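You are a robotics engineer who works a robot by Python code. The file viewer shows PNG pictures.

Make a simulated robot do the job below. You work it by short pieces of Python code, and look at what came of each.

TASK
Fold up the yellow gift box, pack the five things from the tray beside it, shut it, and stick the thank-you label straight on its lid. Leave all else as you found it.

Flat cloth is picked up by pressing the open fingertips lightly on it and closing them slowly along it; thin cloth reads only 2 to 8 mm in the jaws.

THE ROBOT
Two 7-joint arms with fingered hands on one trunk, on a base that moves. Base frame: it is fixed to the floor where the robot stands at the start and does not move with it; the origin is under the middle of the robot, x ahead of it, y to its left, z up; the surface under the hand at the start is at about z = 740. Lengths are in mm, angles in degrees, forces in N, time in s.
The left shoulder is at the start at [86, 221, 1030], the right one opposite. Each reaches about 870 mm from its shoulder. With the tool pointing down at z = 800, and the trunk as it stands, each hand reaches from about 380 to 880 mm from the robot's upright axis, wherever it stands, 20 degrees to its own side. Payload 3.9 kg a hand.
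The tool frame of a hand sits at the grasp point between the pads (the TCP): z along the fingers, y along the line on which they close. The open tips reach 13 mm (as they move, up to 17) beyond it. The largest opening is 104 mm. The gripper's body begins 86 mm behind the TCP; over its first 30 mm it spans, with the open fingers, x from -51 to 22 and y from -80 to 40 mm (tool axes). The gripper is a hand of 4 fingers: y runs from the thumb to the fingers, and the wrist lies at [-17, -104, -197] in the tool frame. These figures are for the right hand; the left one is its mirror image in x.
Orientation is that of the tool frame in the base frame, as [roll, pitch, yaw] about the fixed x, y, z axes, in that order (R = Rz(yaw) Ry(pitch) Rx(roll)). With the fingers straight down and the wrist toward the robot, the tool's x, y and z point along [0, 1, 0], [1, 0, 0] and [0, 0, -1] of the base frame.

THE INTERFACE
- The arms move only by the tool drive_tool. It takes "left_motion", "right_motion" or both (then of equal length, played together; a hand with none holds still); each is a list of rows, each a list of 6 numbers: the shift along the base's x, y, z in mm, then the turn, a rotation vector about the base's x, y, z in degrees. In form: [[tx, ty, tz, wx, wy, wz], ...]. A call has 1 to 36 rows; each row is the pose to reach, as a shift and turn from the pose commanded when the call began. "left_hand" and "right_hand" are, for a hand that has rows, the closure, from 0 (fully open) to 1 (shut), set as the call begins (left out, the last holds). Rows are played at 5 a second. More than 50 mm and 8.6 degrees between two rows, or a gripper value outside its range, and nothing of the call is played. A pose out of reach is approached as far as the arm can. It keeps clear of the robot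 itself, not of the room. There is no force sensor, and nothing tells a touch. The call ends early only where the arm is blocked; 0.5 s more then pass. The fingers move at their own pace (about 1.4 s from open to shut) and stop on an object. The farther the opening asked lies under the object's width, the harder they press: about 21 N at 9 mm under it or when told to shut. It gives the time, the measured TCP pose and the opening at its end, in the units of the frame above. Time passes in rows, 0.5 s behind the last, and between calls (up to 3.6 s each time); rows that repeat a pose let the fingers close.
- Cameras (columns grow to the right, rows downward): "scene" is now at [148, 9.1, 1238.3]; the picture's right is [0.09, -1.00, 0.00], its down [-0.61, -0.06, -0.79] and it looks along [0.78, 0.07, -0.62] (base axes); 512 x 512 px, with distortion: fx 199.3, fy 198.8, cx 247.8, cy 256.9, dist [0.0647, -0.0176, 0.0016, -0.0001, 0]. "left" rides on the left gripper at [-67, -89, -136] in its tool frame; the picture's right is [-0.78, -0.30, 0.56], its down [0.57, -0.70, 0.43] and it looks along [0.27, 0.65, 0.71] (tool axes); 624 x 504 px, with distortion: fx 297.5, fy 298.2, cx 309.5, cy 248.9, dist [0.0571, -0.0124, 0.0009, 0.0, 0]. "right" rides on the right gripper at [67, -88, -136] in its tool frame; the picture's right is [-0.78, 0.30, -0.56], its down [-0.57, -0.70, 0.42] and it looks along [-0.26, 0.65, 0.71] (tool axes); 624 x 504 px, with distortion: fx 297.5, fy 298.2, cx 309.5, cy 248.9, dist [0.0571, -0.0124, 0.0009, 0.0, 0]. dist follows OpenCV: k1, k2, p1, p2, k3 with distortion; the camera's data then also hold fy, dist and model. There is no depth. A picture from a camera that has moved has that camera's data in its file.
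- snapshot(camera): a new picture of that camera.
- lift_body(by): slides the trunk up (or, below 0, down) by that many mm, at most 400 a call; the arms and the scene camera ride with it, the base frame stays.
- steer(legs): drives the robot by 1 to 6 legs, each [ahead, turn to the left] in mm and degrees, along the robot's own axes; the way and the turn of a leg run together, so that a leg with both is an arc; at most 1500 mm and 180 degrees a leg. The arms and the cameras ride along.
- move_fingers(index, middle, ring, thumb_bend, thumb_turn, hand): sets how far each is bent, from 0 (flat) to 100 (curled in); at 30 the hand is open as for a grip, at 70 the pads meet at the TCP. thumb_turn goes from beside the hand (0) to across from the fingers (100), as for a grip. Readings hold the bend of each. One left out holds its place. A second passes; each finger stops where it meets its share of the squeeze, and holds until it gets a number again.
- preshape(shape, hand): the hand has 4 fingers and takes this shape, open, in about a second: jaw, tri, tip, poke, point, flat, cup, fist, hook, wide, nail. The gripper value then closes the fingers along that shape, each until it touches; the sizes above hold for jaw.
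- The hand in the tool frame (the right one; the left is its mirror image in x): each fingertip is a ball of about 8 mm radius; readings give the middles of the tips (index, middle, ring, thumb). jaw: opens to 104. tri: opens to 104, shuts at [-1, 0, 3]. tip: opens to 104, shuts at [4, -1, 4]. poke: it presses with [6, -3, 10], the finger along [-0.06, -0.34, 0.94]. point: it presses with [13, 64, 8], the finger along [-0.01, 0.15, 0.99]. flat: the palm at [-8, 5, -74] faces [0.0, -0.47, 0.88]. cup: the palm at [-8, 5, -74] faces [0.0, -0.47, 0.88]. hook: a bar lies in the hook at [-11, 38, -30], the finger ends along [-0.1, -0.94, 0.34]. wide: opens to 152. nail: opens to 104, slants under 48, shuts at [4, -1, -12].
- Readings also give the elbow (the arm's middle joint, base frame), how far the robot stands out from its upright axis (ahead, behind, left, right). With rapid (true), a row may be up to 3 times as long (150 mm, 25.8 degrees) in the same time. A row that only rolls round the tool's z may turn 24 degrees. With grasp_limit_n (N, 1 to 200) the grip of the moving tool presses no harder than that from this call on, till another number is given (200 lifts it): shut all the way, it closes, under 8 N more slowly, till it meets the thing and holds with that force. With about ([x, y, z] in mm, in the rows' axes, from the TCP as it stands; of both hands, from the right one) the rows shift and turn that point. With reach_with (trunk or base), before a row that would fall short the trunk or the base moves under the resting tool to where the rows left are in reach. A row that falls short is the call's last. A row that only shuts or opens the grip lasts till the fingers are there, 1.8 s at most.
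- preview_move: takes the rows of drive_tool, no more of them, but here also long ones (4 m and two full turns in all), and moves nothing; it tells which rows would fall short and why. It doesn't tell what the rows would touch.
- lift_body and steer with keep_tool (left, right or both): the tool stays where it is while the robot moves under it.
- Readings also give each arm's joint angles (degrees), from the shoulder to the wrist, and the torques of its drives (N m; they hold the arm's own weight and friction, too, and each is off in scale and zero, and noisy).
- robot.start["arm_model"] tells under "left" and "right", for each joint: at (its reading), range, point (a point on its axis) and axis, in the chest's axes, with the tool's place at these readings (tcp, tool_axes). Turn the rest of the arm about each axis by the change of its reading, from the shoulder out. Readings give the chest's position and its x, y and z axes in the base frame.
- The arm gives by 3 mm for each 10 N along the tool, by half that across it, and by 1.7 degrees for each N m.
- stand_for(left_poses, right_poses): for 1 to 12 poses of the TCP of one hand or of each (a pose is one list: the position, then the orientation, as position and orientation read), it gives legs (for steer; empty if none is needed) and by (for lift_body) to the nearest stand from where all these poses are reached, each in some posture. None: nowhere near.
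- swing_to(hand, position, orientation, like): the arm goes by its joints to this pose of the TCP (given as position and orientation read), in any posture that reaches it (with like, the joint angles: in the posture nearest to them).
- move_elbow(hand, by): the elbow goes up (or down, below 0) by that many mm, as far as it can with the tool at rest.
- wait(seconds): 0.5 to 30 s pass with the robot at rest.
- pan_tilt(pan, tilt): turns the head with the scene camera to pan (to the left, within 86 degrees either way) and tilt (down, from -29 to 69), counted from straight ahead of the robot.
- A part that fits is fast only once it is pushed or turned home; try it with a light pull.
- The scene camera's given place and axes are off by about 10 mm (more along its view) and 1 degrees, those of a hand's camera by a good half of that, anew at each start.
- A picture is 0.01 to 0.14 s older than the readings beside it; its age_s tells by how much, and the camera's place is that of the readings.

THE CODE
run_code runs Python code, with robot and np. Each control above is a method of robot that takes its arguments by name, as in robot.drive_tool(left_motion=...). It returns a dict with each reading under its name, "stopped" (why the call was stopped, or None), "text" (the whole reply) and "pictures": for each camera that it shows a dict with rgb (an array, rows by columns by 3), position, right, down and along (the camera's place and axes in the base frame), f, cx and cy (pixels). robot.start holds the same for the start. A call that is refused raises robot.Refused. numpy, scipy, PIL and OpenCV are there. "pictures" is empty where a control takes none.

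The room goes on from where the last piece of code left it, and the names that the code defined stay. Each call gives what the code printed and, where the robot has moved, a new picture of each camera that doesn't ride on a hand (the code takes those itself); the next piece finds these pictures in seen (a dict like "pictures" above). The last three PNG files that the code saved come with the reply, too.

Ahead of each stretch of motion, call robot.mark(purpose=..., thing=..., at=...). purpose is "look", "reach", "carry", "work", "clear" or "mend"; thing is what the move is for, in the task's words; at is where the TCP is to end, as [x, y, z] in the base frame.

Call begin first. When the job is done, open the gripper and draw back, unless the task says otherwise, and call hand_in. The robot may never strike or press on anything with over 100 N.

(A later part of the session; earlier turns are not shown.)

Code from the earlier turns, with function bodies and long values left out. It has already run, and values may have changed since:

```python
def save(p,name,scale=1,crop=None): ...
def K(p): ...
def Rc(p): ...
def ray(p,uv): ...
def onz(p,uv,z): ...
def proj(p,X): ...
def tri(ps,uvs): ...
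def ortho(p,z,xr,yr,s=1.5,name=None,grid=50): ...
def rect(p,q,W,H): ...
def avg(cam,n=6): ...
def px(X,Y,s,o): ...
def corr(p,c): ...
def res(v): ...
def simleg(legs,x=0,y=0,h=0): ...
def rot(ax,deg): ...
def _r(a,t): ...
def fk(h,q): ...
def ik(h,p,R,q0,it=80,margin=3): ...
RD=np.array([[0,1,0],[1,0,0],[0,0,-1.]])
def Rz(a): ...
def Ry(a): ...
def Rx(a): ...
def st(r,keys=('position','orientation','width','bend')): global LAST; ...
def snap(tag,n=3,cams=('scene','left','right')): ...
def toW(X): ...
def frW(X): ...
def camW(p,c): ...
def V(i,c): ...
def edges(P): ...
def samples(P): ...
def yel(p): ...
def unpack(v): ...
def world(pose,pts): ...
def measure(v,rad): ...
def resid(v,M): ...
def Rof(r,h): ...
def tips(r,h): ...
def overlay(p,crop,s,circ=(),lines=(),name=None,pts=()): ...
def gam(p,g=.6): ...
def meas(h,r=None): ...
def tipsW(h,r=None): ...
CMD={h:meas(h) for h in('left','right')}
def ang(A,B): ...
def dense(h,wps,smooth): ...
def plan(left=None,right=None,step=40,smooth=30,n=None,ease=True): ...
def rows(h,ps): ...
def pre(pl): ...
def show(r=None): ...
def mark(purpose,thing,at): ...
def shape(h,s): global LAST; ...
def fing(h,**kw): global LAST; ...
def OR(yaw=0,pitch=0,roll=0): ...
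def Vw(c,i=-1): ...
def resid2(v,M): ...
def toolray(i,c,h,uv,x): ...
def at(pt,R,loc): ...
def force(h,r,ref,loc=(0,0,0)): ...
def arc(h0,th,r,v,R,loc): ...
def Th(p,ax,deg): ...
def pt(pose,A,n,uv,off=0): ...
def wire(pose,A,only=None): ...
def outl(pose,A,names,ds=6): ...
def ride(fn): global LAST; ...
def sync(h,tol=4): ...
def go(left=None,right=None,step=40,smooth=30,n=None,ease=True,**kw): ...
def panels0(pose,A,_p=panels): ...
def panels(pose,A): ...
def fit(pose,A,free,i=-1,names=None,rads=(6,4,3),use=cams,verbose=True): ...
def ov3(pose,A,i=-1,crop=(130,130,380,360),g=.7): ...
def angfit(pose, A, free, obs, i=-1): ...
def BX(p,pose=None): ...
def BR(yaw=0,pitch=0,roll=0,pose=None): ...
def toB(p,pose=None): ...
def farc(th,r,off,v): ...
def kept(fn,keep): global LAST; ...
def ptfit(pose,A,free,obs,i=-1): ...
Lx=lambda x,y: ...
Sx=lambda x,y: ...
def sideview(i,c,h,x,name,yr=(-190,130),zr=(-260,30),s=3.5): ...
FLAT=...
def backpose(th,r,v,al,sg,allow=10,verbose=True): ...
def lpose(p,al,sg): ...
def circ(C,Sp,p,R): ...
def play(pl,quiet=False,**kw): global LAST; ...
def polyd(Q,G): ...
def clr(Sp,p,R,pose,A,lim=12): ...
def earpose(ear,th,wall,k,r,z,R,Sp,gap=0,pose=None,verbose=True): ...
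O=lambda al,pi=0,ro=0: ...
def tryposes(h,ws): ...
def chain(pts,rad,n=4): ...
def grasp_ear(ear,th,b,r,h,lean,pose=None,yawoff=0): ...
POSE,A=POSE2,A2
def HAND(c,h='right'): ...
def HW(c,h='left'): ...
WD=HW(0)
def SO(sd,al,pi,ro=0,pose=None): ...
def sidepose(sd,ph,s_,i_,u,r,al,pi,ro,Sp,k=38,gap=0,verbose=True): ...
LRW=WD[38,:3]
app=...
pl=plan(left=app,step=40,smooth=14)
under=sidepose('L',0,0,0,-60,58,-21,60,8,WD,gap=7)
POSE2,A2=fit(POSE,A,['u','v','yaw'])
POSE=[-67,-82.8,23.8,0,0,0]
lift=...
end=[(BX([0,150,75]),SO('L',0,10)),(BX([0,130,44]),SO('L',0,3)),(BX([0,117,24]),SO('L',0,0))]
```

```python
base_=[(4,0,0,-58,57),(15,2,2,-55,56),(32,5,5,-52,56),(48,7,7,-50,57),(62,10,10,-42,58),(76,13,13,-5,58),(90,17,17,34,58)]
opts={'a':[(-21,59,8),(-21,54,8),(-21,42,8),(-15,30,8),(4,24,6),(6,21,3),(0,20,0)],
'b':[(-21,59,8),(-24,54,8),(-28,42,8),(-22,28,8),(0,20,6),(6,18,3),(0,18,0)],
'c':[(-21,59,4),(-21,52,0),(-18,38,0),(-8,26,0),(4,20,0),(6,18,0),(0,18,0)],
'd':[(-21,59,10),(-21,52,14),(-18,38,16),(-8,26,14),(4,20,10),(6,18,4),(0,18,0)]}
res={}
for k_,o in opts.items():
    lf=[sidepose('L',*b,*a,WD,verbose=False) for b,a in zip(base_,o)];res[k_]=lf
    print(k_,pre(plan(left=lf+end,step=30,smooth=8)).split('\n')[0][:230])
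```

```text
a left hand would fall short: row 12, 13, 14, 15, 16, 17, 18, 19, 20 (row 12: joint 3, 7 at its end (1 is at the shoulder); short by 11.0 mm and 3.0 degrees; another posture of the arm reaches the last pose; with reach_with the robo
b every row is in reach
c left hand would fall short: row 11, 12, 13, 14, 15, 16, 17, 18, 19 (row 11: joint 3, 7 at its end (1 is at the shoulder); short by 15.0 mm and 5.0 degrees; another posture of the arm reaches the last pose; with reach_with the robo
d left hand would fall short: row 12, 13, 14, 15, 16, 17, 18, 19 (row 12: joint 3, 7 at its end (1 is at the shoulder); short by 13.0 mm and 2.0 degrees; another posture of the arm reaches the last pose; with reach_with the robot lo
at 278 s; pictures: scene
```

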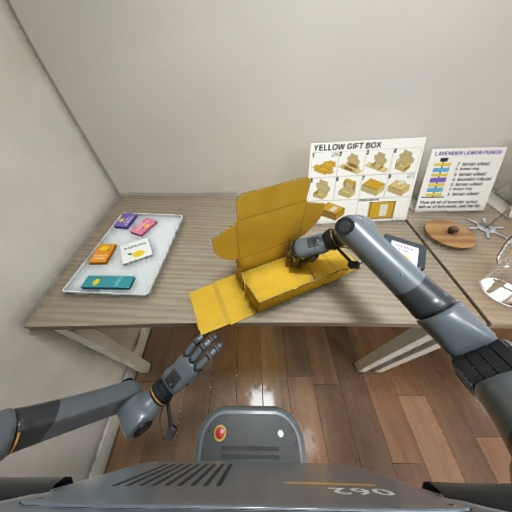

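```python
base_=[(4,0,0,-58,57),(15,2,2,-57,56),(32,5,5,-58,55),(48,7,7,-58,55),(62,10,10,-48,57),(76,13,13,-5,58),(90,17,17,34,58)]
for o in([(-21,59,8),(-25,54,8),(-30,42,8),(-25,28,8),(0,19,6),(6,17,3),(0,18,0)],[(-21,59,8),(-24,54,8),(-26,42,8),(-20,28,8),(1,21,6),(6,18,3),(0,18,0)]):
    lf=[sidepose('L',*b,*a,WD) for b,a in zip(base_,o)];res[len(res)]=lf
    print(pre(plan(left=lf+end,step=30,smooth=8)).split('\n')[0][:230],'|',pre(plan(left=lf[:4],step=26,smooth=8)).split('\n')[0][:130])
print(res.keys())
```

```text
(4, 0, 0) [-58. 265.   0.] tcp [-93. 283. -87.] {'iL': (34, 0.0), 'table': (38, 3.7)}
(15, 2, 2) [-57. 261.  34.] tcp [-96. 282. -51.] {'iL': (38, 0.0)}
(32, 5, 5) [-58. 245.  74.] tcp [-108.  276.   -1.] {'iL': (25, 0.0)}
(48, 7, 7) [-58. 218. 109.] tcp [-113.  267.   47.] {'iL': (25, -0.3)}
(62, 10, 10) [-48. 179. 135.] tcp [-81. 255.  85.] {'iL': (25, -0.0)}
(76, 13, 13) [ -5. 138. 146.] tcp [-32. 218. 101.] {'iL': (25, -0.0)}
(90, 17, 17) [ 34.  98. 145.] tcp [ -4. 174. 101.] {'iL': (25, 0.0)}
every row is in reach | every row is in reach
(4, 0, 0) [-58. 265.   0.] tcp [-93. 283. -87.] {'iL': (34, 0.0), 'table': (38, 3.7)}
(15, 2, 2) [-57. 261.  34.] tcp [-96. 283. -51.] {'iL': (38, 0.0)}
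(32, 5, 5) [-58. 244.  76.] tcp [-105.  278.   -0.] {'iL': (25, -0.0)}
(48, 7, 7) [-58. 216. 110.] tcp [-109.  269.   48.] {'iL': (25, -0.2)}
(62, 10, 10) [-48. 179. 135.] tcp [-79. 253.  83.] {'iL': (25, 0.0)}
(76, 13, 13) [ -5. 138. 146.] tcp [-32. 218. 100.] {'iL': (25, -0.0)}
(90, 17, 17) [ 34.  98. 145.] tcp [ -4. 174. 101.] {'iL': (25, 0.0)}
every row is in reach | every row is in reach
dict_keys(['a', 'b', 'c', 'd', 4, 5])
at 278 s; pictures: scene
```

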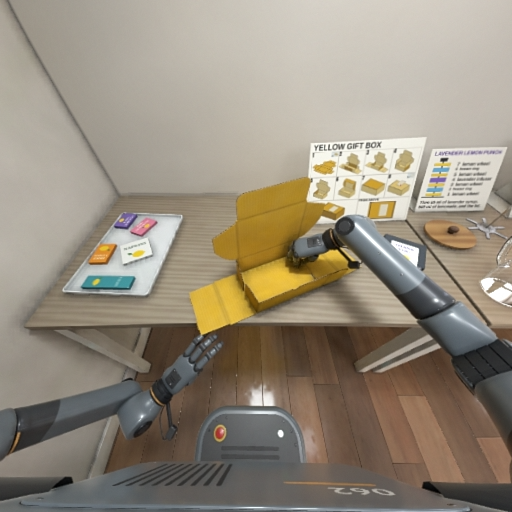

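```python
base_=[(5,0,0,-58,57),(16,2,2,-46,57),(32,5,5,-42,60),(48,7,7,-42,61),(62,10,10,-40,60),(76,13,13,-5,59),(90,17,17,34,58)]
o=[(-21,59,8),(-25,54,9),(-30,42,8),(-25,28,8),(0,19,6),(6,17,3),(0,18,0)]
lf=[sidepose('L',*b,*a,WD) for b,a in zip(base_,o)]
t_=pre(plan(left=lf+end,step=30,smooth=8));print(t_.split('\n')[0][:230]);assert t_.startswith('every')
mark('work','left side wall of the gift box',lf[4][0])
go(left=lf[:5],step=28,smooth=8)
snap('left 62',2)
POSE2,A2=fit(POSE,{**A,'oL':62,'sL':10,'iL':10},['u','v','yaw','oL','iL'])
ov3(POSE2,A2,crop=(130,150,380,380));print(toB(tipsW('left')).round())
```

```text
(5, 0, 0) [-58. 265.   3.] tcp [-93. 283. -85.] {'iL': (34, 0.0), 'table': (38, 4.1)}
(16, 2, 2) [-46. 262.  36.] tcp [-84. 283. -49.] {'iL': (21, -0.0)}
(32, 5, 5) [-42. 249.  77.] tcp [-92. 280.   1.] {'iL': (25, -0.0)}
(48, 7, 7) [-42. 223. 113.] tcp [-97. 272.  51.] {'iL': (25, 0.0)}
(62, 10, 10) [-40. 180. 138.] tcp [-73. 255.  88.] {'iL': (25, -0.0)}
(76, 13, 13) [ -5. 138. 147.] tcp [-32. 218. 102.] {'iL': (25, -0.0)}
(90, 17, 17) [ 34.  98. 145.] tcp [ -4. 174. 101.] {'iL': (25, 0.0)}
every row is in reach
t=281.5 stop=None
 left: p=[-238.5  118.7   89.1] err=[-1.8 -2.4  0.8] [-0.6 -0.7 -0. ] w=150.9 bend=[13.0, 17.0, 13.0, 0.0, 96.0] elbow=[-482.  531.  378.]
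    tips=[[-227.1, 44.3, 129.7], [-202.7, 53.9, 128.6], [-180.6, 66.6, 135.9], [-270.4, 194.9, 74.5]]
    q=[12.8, 92.1, -53.7, 134.1, -56.9, 6.5, 106.1] tq=[11.38, 4.7, 8.01, 5.21, 0.62, -2.13, 0.46]
 right: p=[  -7.5 -153.9   14.7] err=[ 3.4  1.5 13.1] [ 0.3 -0.7 -0.5] w=0.2 bend=[70.0, 71.0, 71.0, 68.0, 100.0] elbow=[-375. -375.  200.]
    tips=[[-12.9, -150.1, 9.6], [4.2, -149.0, 14.5], [21.6, -150.8, 21.4], [-6.9, -163.9, 12.2]]
    q=[27.4, 41.2, -25.3, 91.2, 82.2, -68.1, -67.9] tq=[4.18, 4.27, -0.67, 0.89, -0.58, -1.23, -0.03]
{'u': -59.3, 'v': -87.8, 'yaw': 21.5, 'oL': 48.4, 'iL': 25.9} {'scene': 293, 'left': 179, 'right': 49} med 0.27
[[-95. 181. 130.]
 [-69. 180. 129.]
 [-44. 183. 136.]
 [-74. 336.  74.]]
at 282 s; pictures: scene, a.png, b.png, c.png
```

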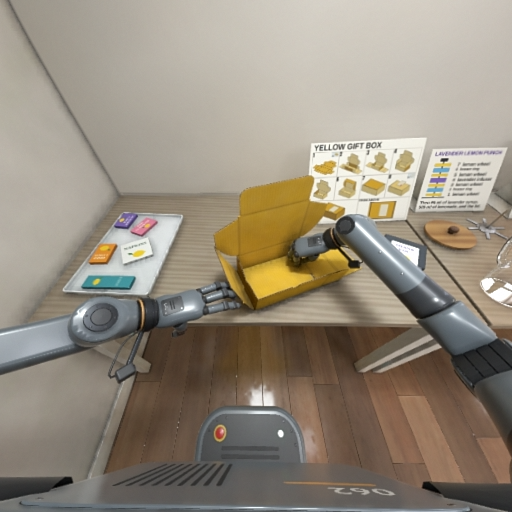

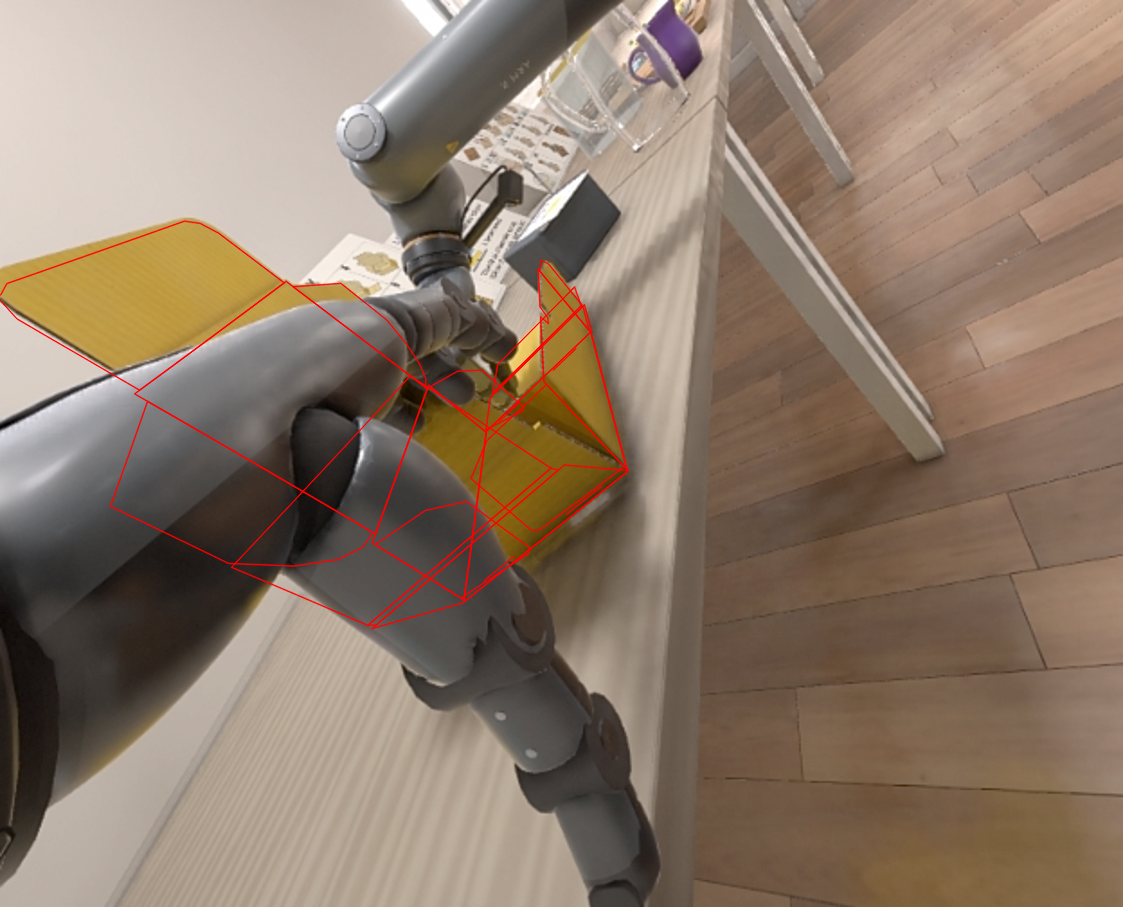

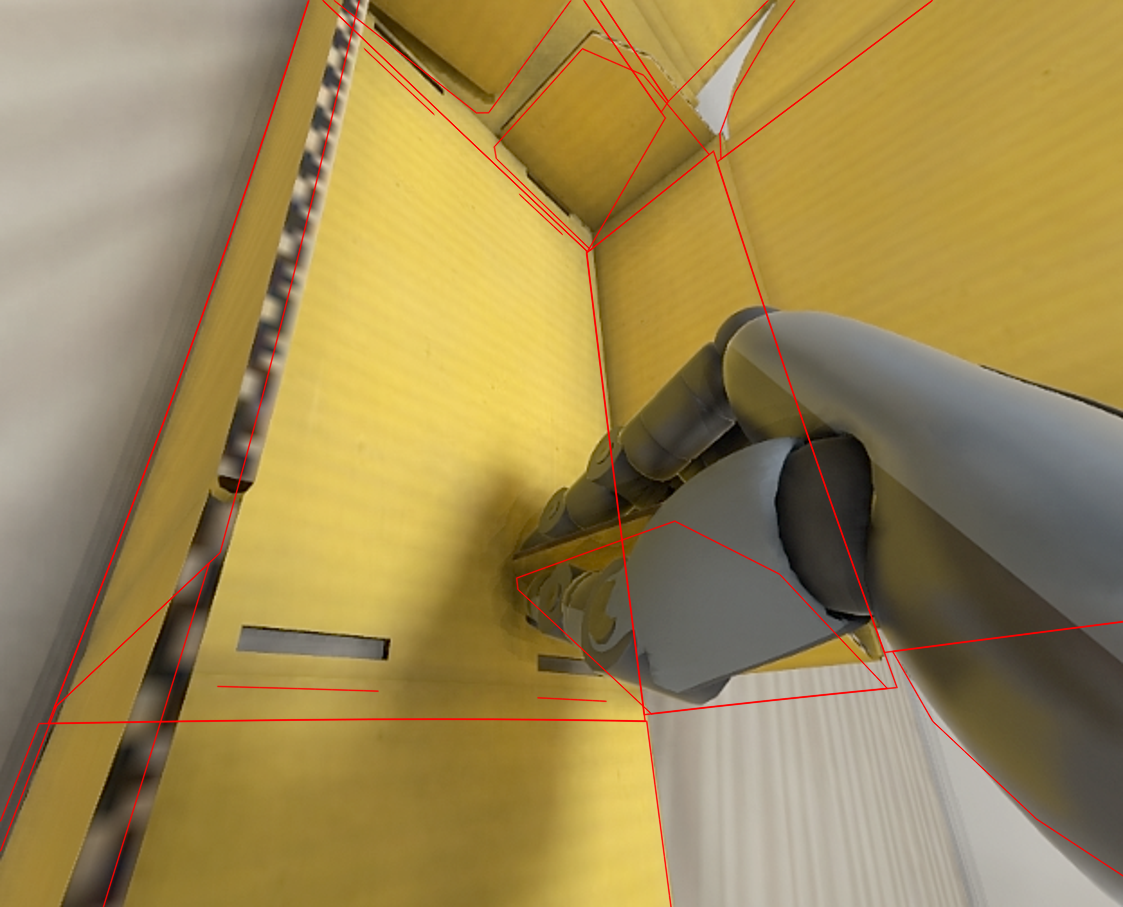

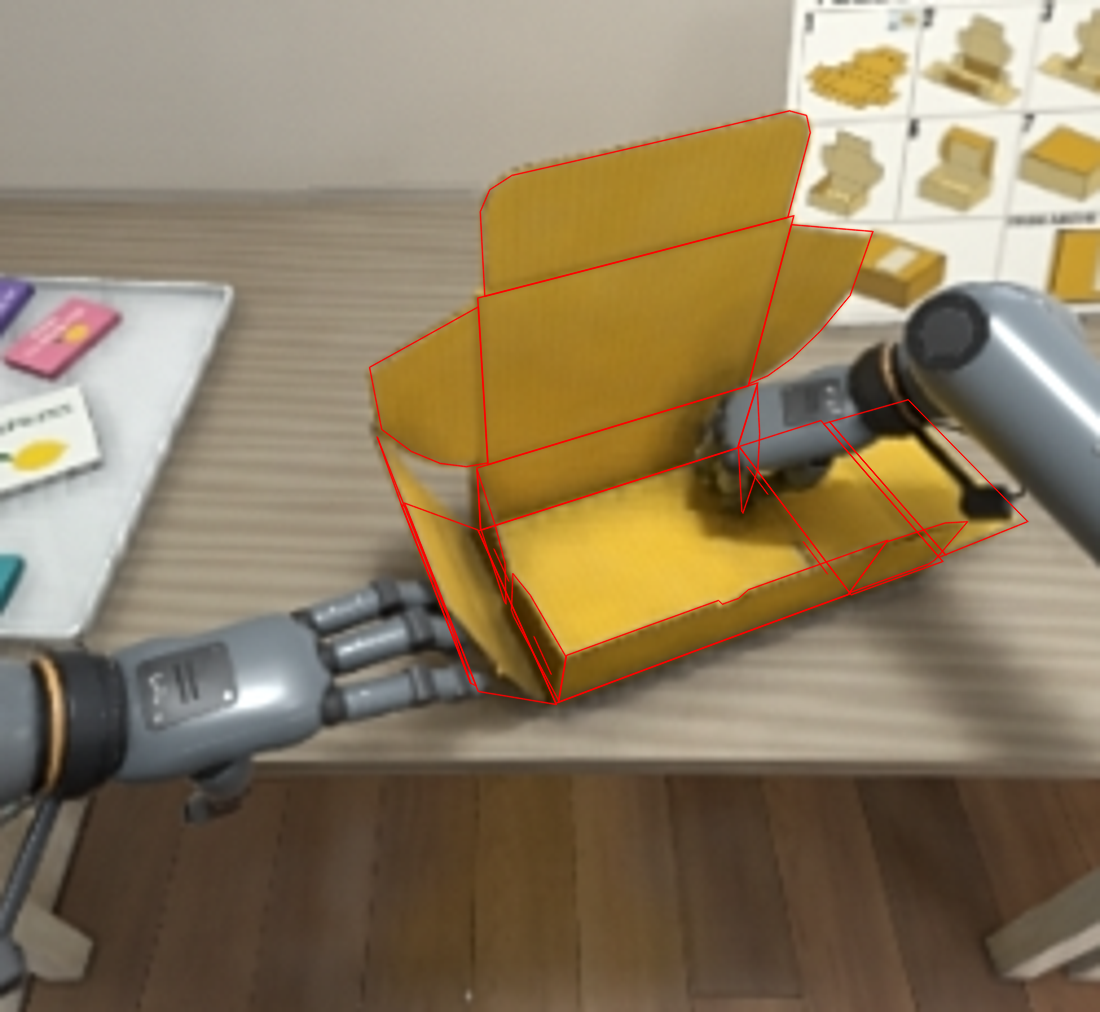

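```python
Lx=lambda x,y:np.array([(x+.5)/1.8-.5,(y+.5)/1.8-.5])
Sx=lambda x,y,crop=(130,150,380,380):np.array([(x+.5)/(1100/(crop[2]-crop[0]))-.5+crop[0],(y+.5)/(1100/(crop[2]-crop[0]))-.5+crop[1]])
obs=[('right','base',(79.5,118),Lx(594,234)),('right','base',(-28,-114),Lx(388,650)),('right','base',(-57,-114),Lx(240,638)),('right','base',(28,-114),Lx(539,663)),
('right','eBL',(142,192.2),Lx(592,33)),('right','B',(160,118),Lx(716,134)),('right','F',(-160,-118),Lx(232,484)),
('scene','T',(314,-105),Sx(791,217)),('scene','wL',(282.6,181),Sx(368,368)),('scene','wR',(282.6,-181),Sx(872,233)),('scene','F',(-160,118),Sx(567,656)),('scene','iR',(-73.3,-287.6),Sx(1018,518)),
('scene','iL',(-73.3,287.6),Sx(497,672)),('scene','iL',(73.3,287.6),Sx(378,432)),('left','oL',(-80.5,202),Lx(543,424)),('left','base',(-79.5,120),Lx(624,470))]
p_,a_=ptfit([-63,-83,22.5,0,2,4],{**A,'oL':60,'sL':10,'iL':10},['u','v','yaw','roll','z','tilt','oL','sL'],obs)
p_,a_=fit(p_,a_,['u','v','yaw','roll','z','oL','sL'],names=['base','F','B','L','T','wR','wL','oL','iL','eFR'],rads=(4,3))
ov3(p_,a_,crop=(130,150,380,380));print(pt(p_,a_,'base',(0,120)),pt(p_,a_,'base',(0,-120)))
```

```text
{'u': -62.0, 'v': -79.8, 'yaw': 21.9, 'roll': 1.4, 'z': 1.6, 'tilt': 0.8, 'oL': 66.1, 'sL': -1.9} [ -1.2   0.8  -7.   -0.1   0.2   1.    1.9   0.6  -2.7  -3.1   1.8  -1.6   0.1   0.   -1.5   0.6  -1.2  -0.9  -1.1   0.5  -1.9   0.4  -1.1   1.9  -9.6 -15.4
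   0.1  -2.8  -1.7   0.5   1.1   2.7]
{'u': -62.0, 'v': -80.2, 'yaw': 22.0, 'roll': 1.7, 'z': 1.9, 'oL': 65.3, 'sL': -4.8} {'scene': 272, 'left': 187, 'right': 99} med 0.25
[-106.92262472   31.02517326    7.06943446] [ -17.13569719 -191.43543926    0.02787768]
at 282 s; pictures: a.png, b.png, c.png
```

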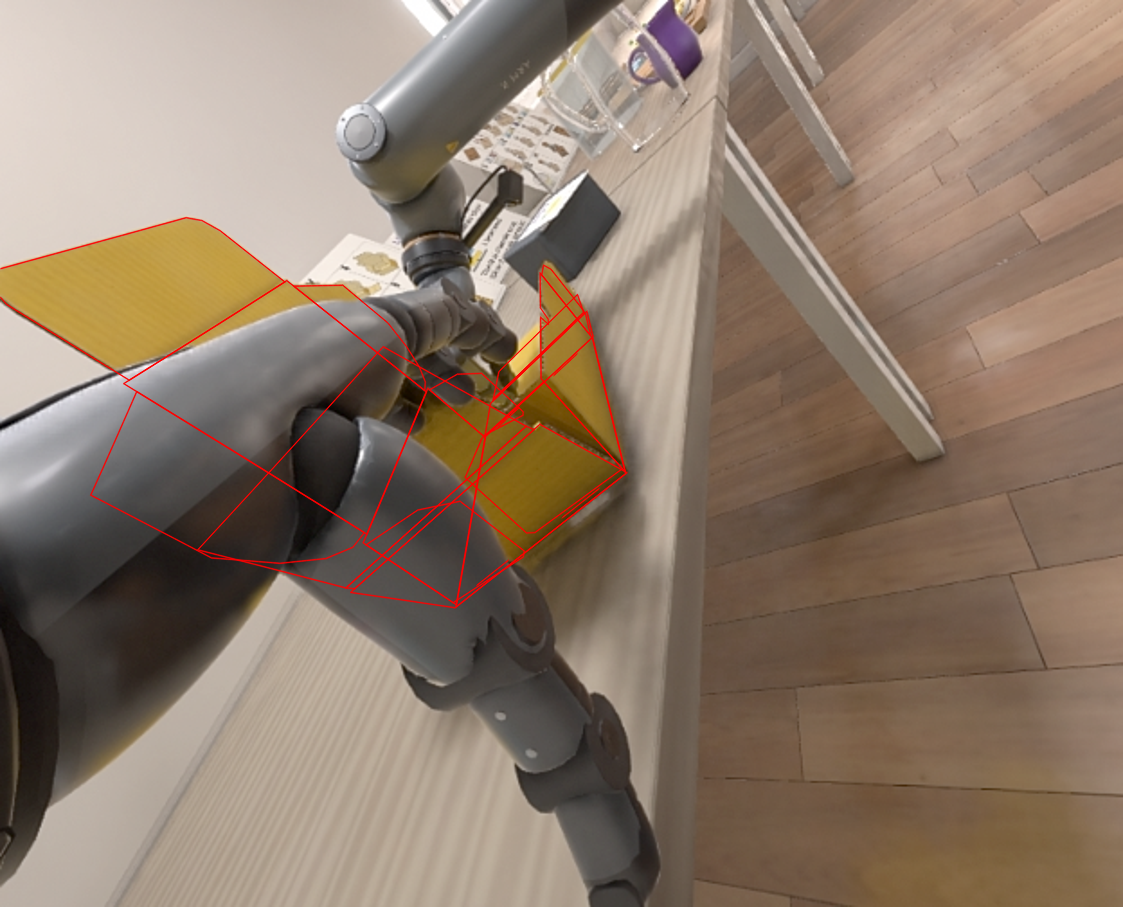

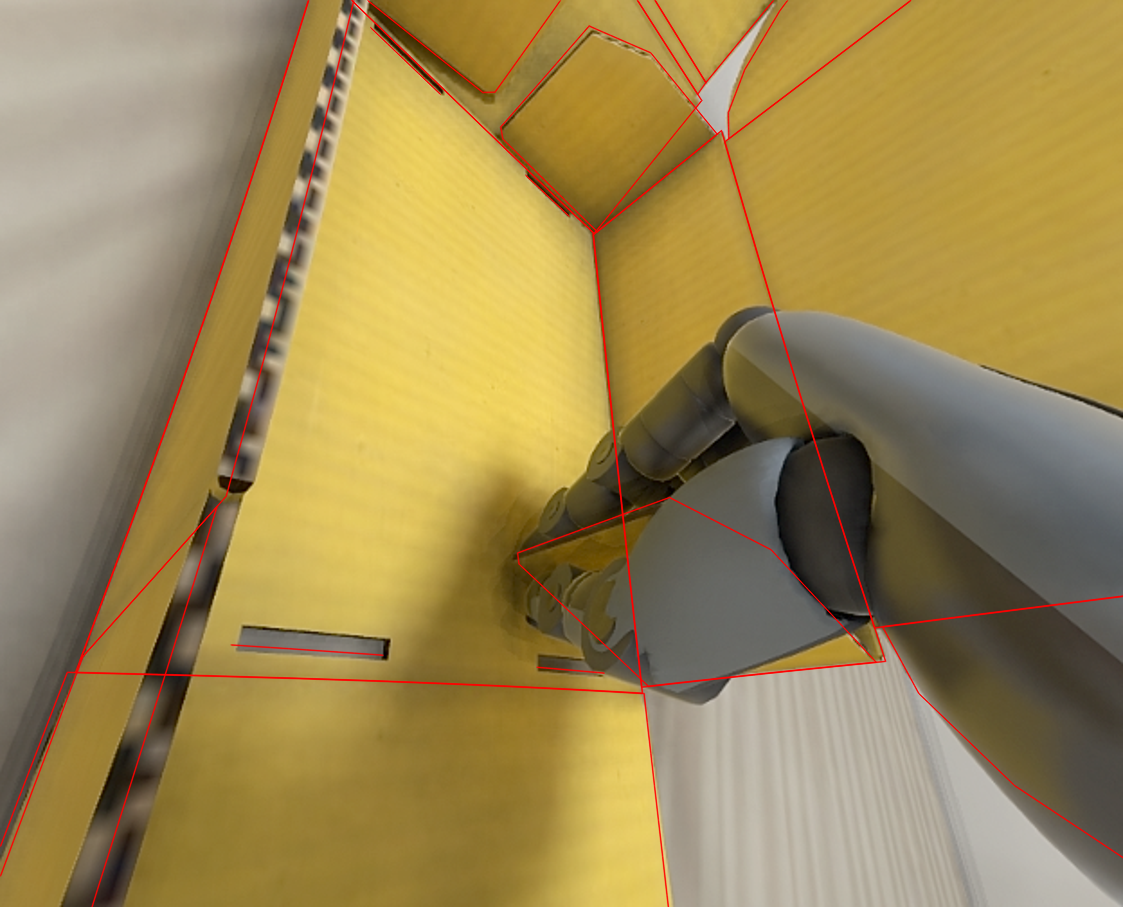

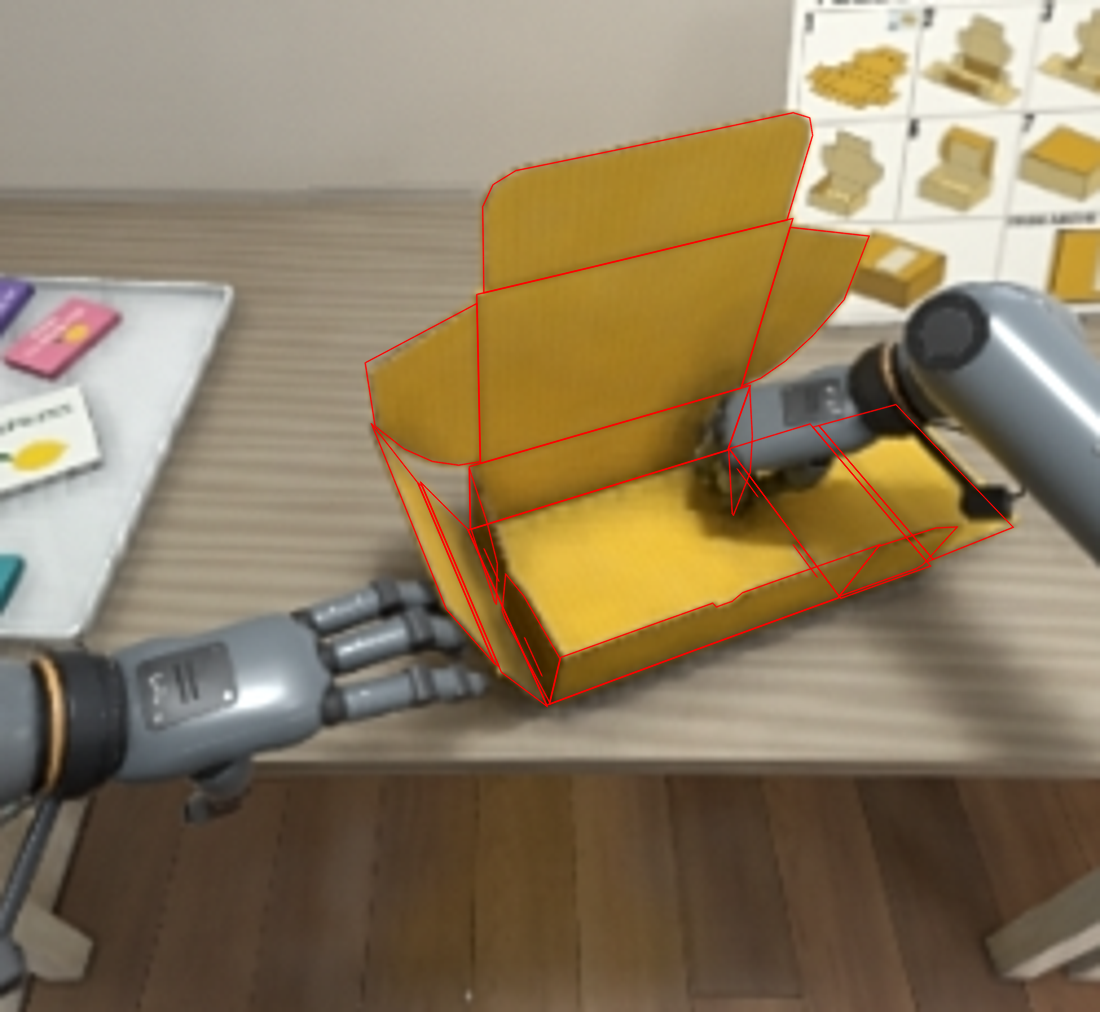

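```python
POSE=[-62,-80.5,22,0,1.2,2.0];A.update(oL=65,sL=3,iL=3)
print(toB(tipsW('left')).round(),clr(WD,*meas('left'),POSE,A))
steps=[(68,4,4,-52,60,12,20,6),(76,5,5,-25,60,14,19,5),(85,8,8,5,60,10,18,3),(91,14,14,22,60,4,18,1),(92,26,26,28,60,0,16,0)]
lf=[sidepose('L',*a,WD) for a in steps]
end=[(BX([0,150,75]),SO('L',0,10)),(BX([0,130,44]),SO('L',0,3)),(BX([0,117,24]),SO('L',0,0))]
t_=pre(plan(left=lf+end,step=26,smooth=8));print(t_.split('\n')[0][:230]);assert t_.startswith('every')
mark('work','left side wall of the gift box',lf[-1][0])
go(left=lf,step=24,smooth=8)
snap('left up',2)
p_,a_=fit(POSE,{**A,'oL':92,'sL':26,'iL':26},['u','v','yaw','roll','z'],names=['base','F','B','L','T','wR','wL','eFR','iR','oR'])
ov3(p_,a_,crop=(130,150,380,380));print(toB(tipsW('left'),p_).round())
```

```text
[[-106.  178.  130.]
 [ -80.  177.  129.]
 [ -55.  181.  136.]
 [ -90.  333.   74.]] {'iL': (38, -4.8)}
(68, 4, 4) [-52. 174. 145.] tcp [-69. 253.  94.] {'iL': (38, -0.0)}
(76, 5, 5) [-25. 152. 151.] tcp [-40. 233. 103.] {'iL': (38, 0.0)}
(85, 8, 8) [  5. 122. 155.] tcp [-17. 203. 109.] {'iL': (38, -0.0)}
(91, 14, 14) [ 22.  96. 152.] tcp [-10. 174. 107.] {'iL': (25, -0.0)}
(92, 26, 26) [ 28.  72. 140.] tcp [-10. 149.  98.] {'iL': (25, 0.0)}
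every row is in reach
t=284.3 stop=None
 left: p=[-131.7   59.9  105.2] err=[-4.6  5.8  7.1] [-2.9 -2.1  0.2] w=150.5 bend=[18.0, 17.0, 12.0, 0.0, 96.0] elbow=[-374.  484.  328.]
    tips=[[-119.3, -11.0, 143.4], [-94.1, -4.7, 143.5], [-70.4, 5.3, 149.5], [-162.8, 136.5, 90.9]]
    q=[42.1, 70.7, -63.5, 111.4, -70.9, 22.7, 134.0] tq=[18.45, -1.14, 9.55, 3.23, 0.6, -4.41, 0.62]
 right: p=[  -7.  -156.8   16.2] err=[ 3.8 -1.4 14.6] [-0.8 -1.2 -0.7] w=0.2 bend=[73.0, 71.0, 72.0, 68.0, 100.0] elbow=[-375. -373.  199.]
    tips=[[-13.2, -162.2, 12.8], [4.3, -154.1, 16.8], [22.5, -156.7, 23.6], [-1.8, -165.8, 14.6]]
    q=[27.4, 41.2, -25.5, 90.7, 81.5, -67.7, -68.2] tq=[4.37, 0.13, -2.41, 3.74, 2.41, -2.14, 0.47]
{'u': -59.9, 'v': -73.5, 'yaw': 19.1, 'roll': 3.3, 'z': 2.2} {'scene': 118, 'left': 81, 'right': 78} med 0.19
[[-36.  79. 143.]
 [-10.  76. 143.]
 [ 16.  78. 150.]
 [-29. 232.  91.]]
at 286 s; pictures: scene, a.png, b.png, c.png
```

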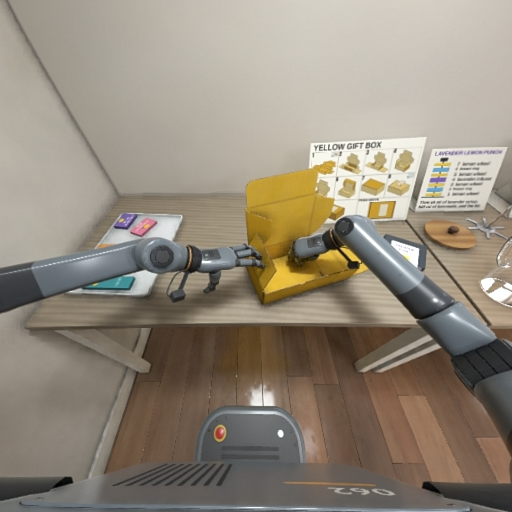

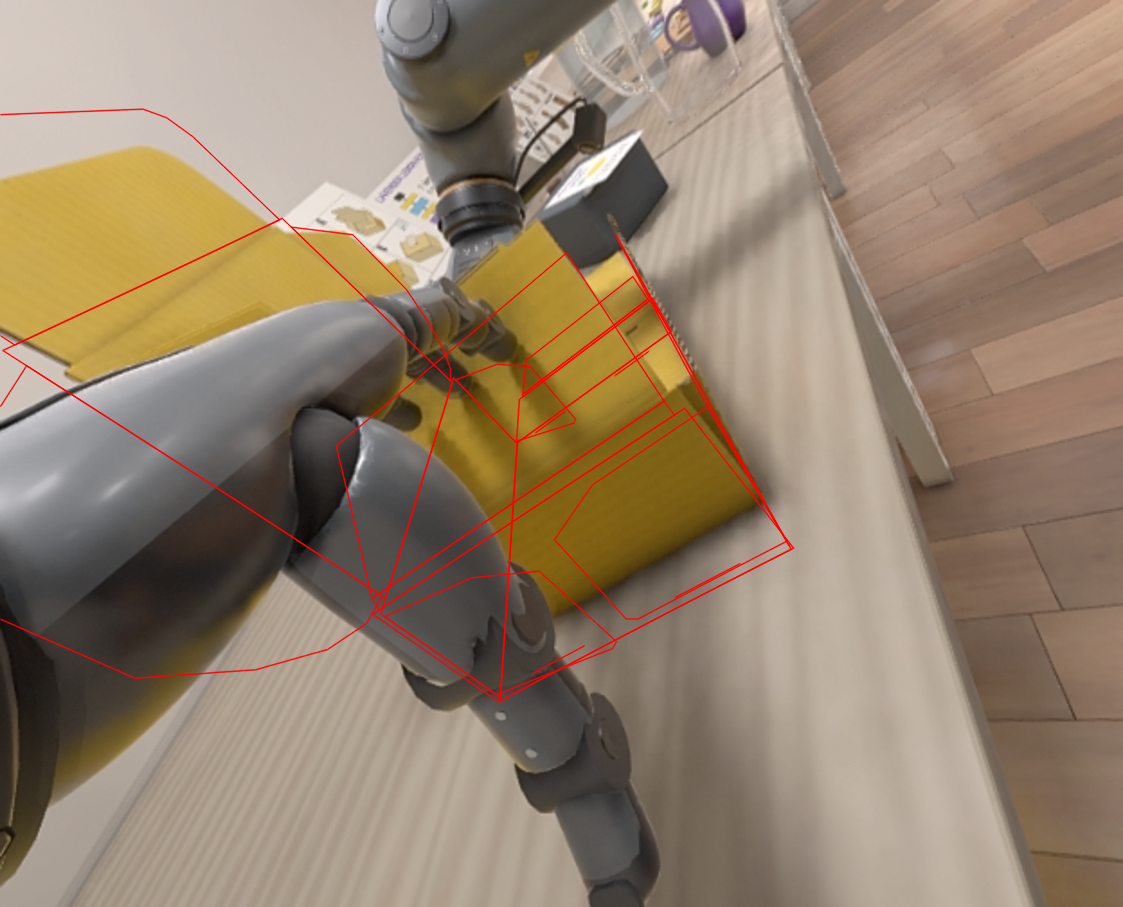

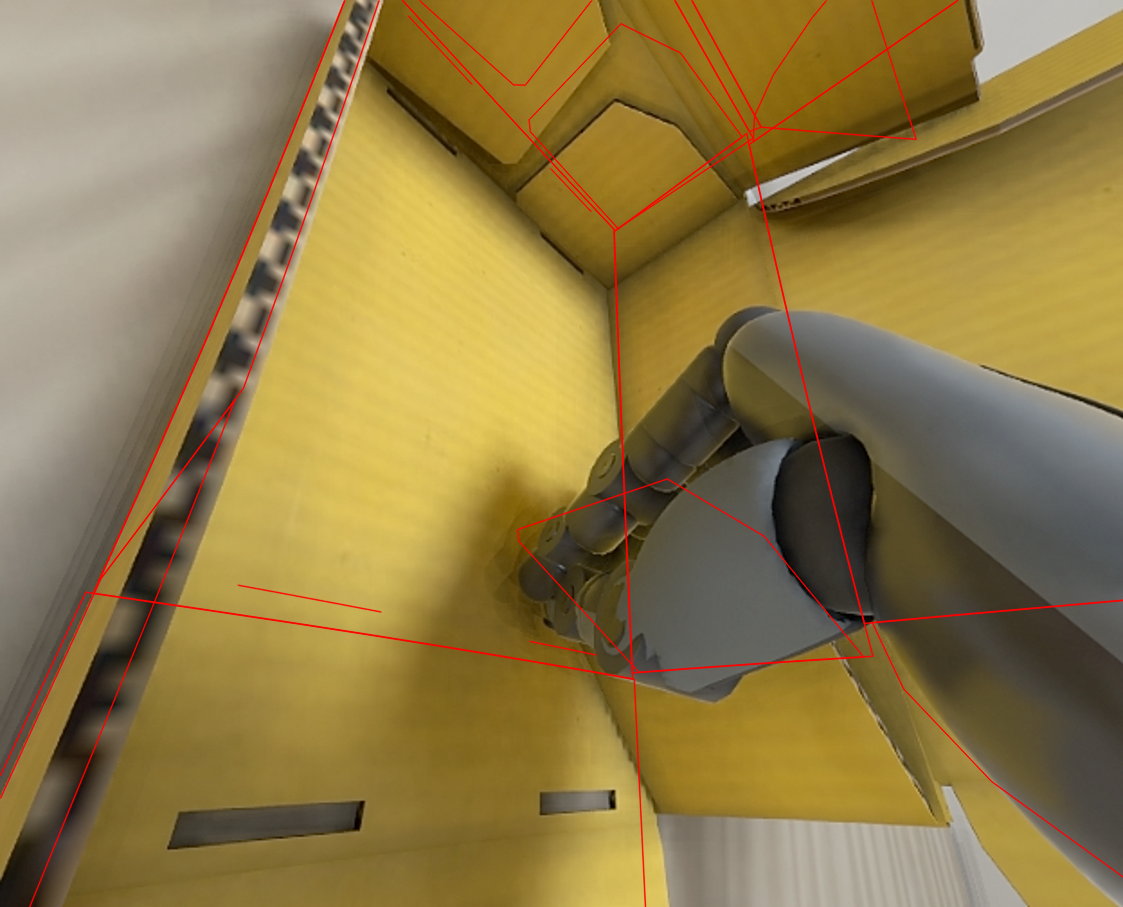

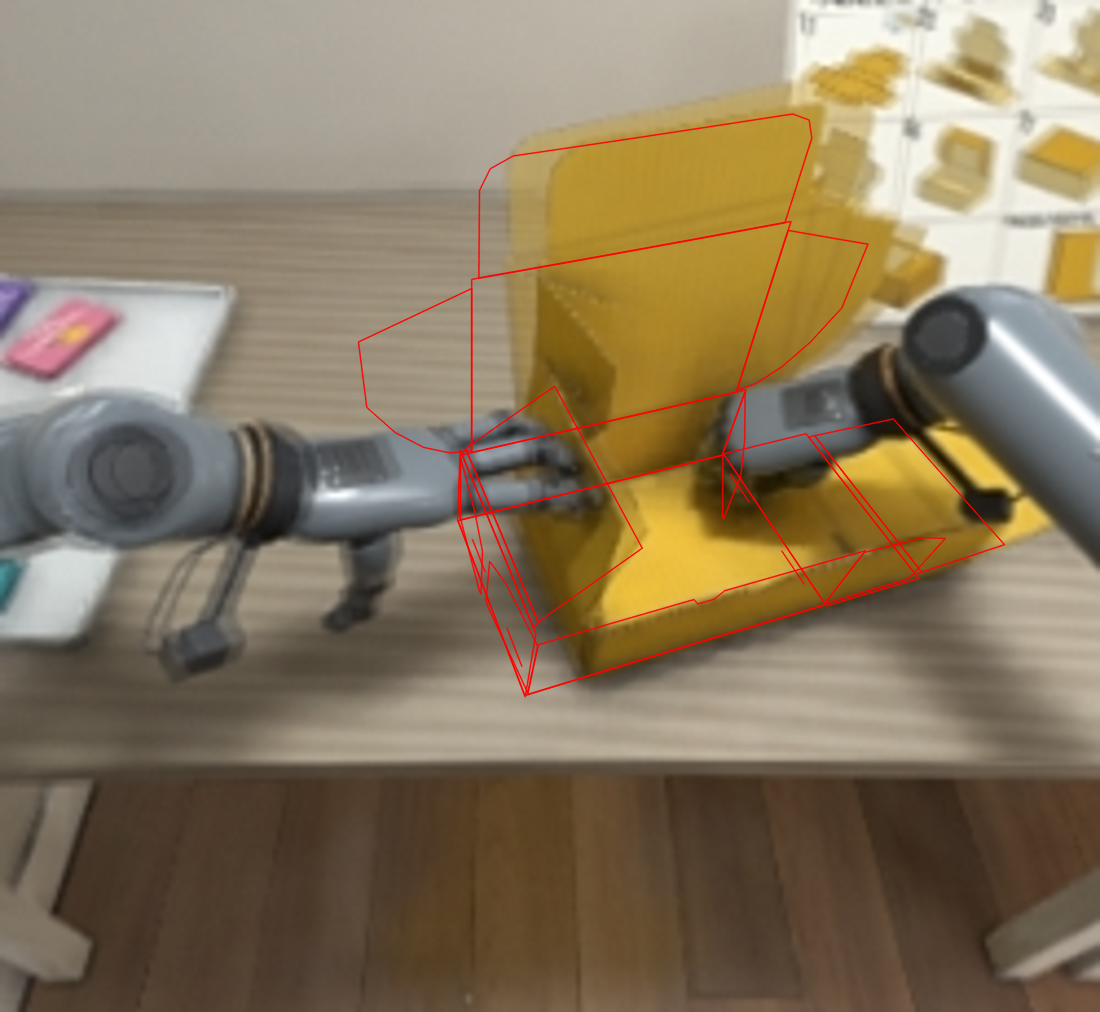

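```python
LAST=robot.wait(seconds=0.5);show()
snap('after catch',2)
overlay(gam(V(-1,'left'),.7),(0,0,624,504),1.8,name='a.png');overlay(gam(V(-1,'right'),.7),(0,0,624,504),1.8,name='b.png');overlay(gam(V(-1,'scene'),.8),(190,150,390,350),5.5,name='c.png');
```

```text
t=286.7 stop=None
 left: p=[-128.4   54.9   97.7] err=[-1.2  0.8 -0.4] [-0.4 -0.5  0.4] w=150.8 bend=[14.0, 16.0, 12.0, 0.0, 96.0] elbow=[-360.  480.  330.]
    tips=[[-113.8, -20.2, 135.6], [-89.9, -10.7, 133.5], [-65.7, -1.3, 137.9], [-160.1, 131.9, 87.6]]
    q=[45.8, 69.9, -66.0, 110.4, -74.8, 24.2, 140.0] tq=[15.99, 4.23, 8.44, 3.67, 0.6, -0.87, 0.29]
 right: p=[  -6.9 -157.7   13.4] err=[ 4.  -2.3 11.8] [-0.4 -1.  -0.6] w=0.2 bend=[73.0, 71.0, 72.0, 69.0, 100.0] elbow=[-377. -374.  200.]
    tips=[[-13.0, -163.1, 10.0], [5.1, -153.3, 12.2], [21.1, -160.9, 21.0], [-2.1, -164.7, 13.1]]
    q=[27.2, 41.2, -25.6, 91.3, 81.4, -67.7, -67.9] tq=[5.05, 2.07, -0.7, 2.29, 0.93, -1.05, 0.25]
at 287 s; pictures: scene, a.png, b.png, c.png
```

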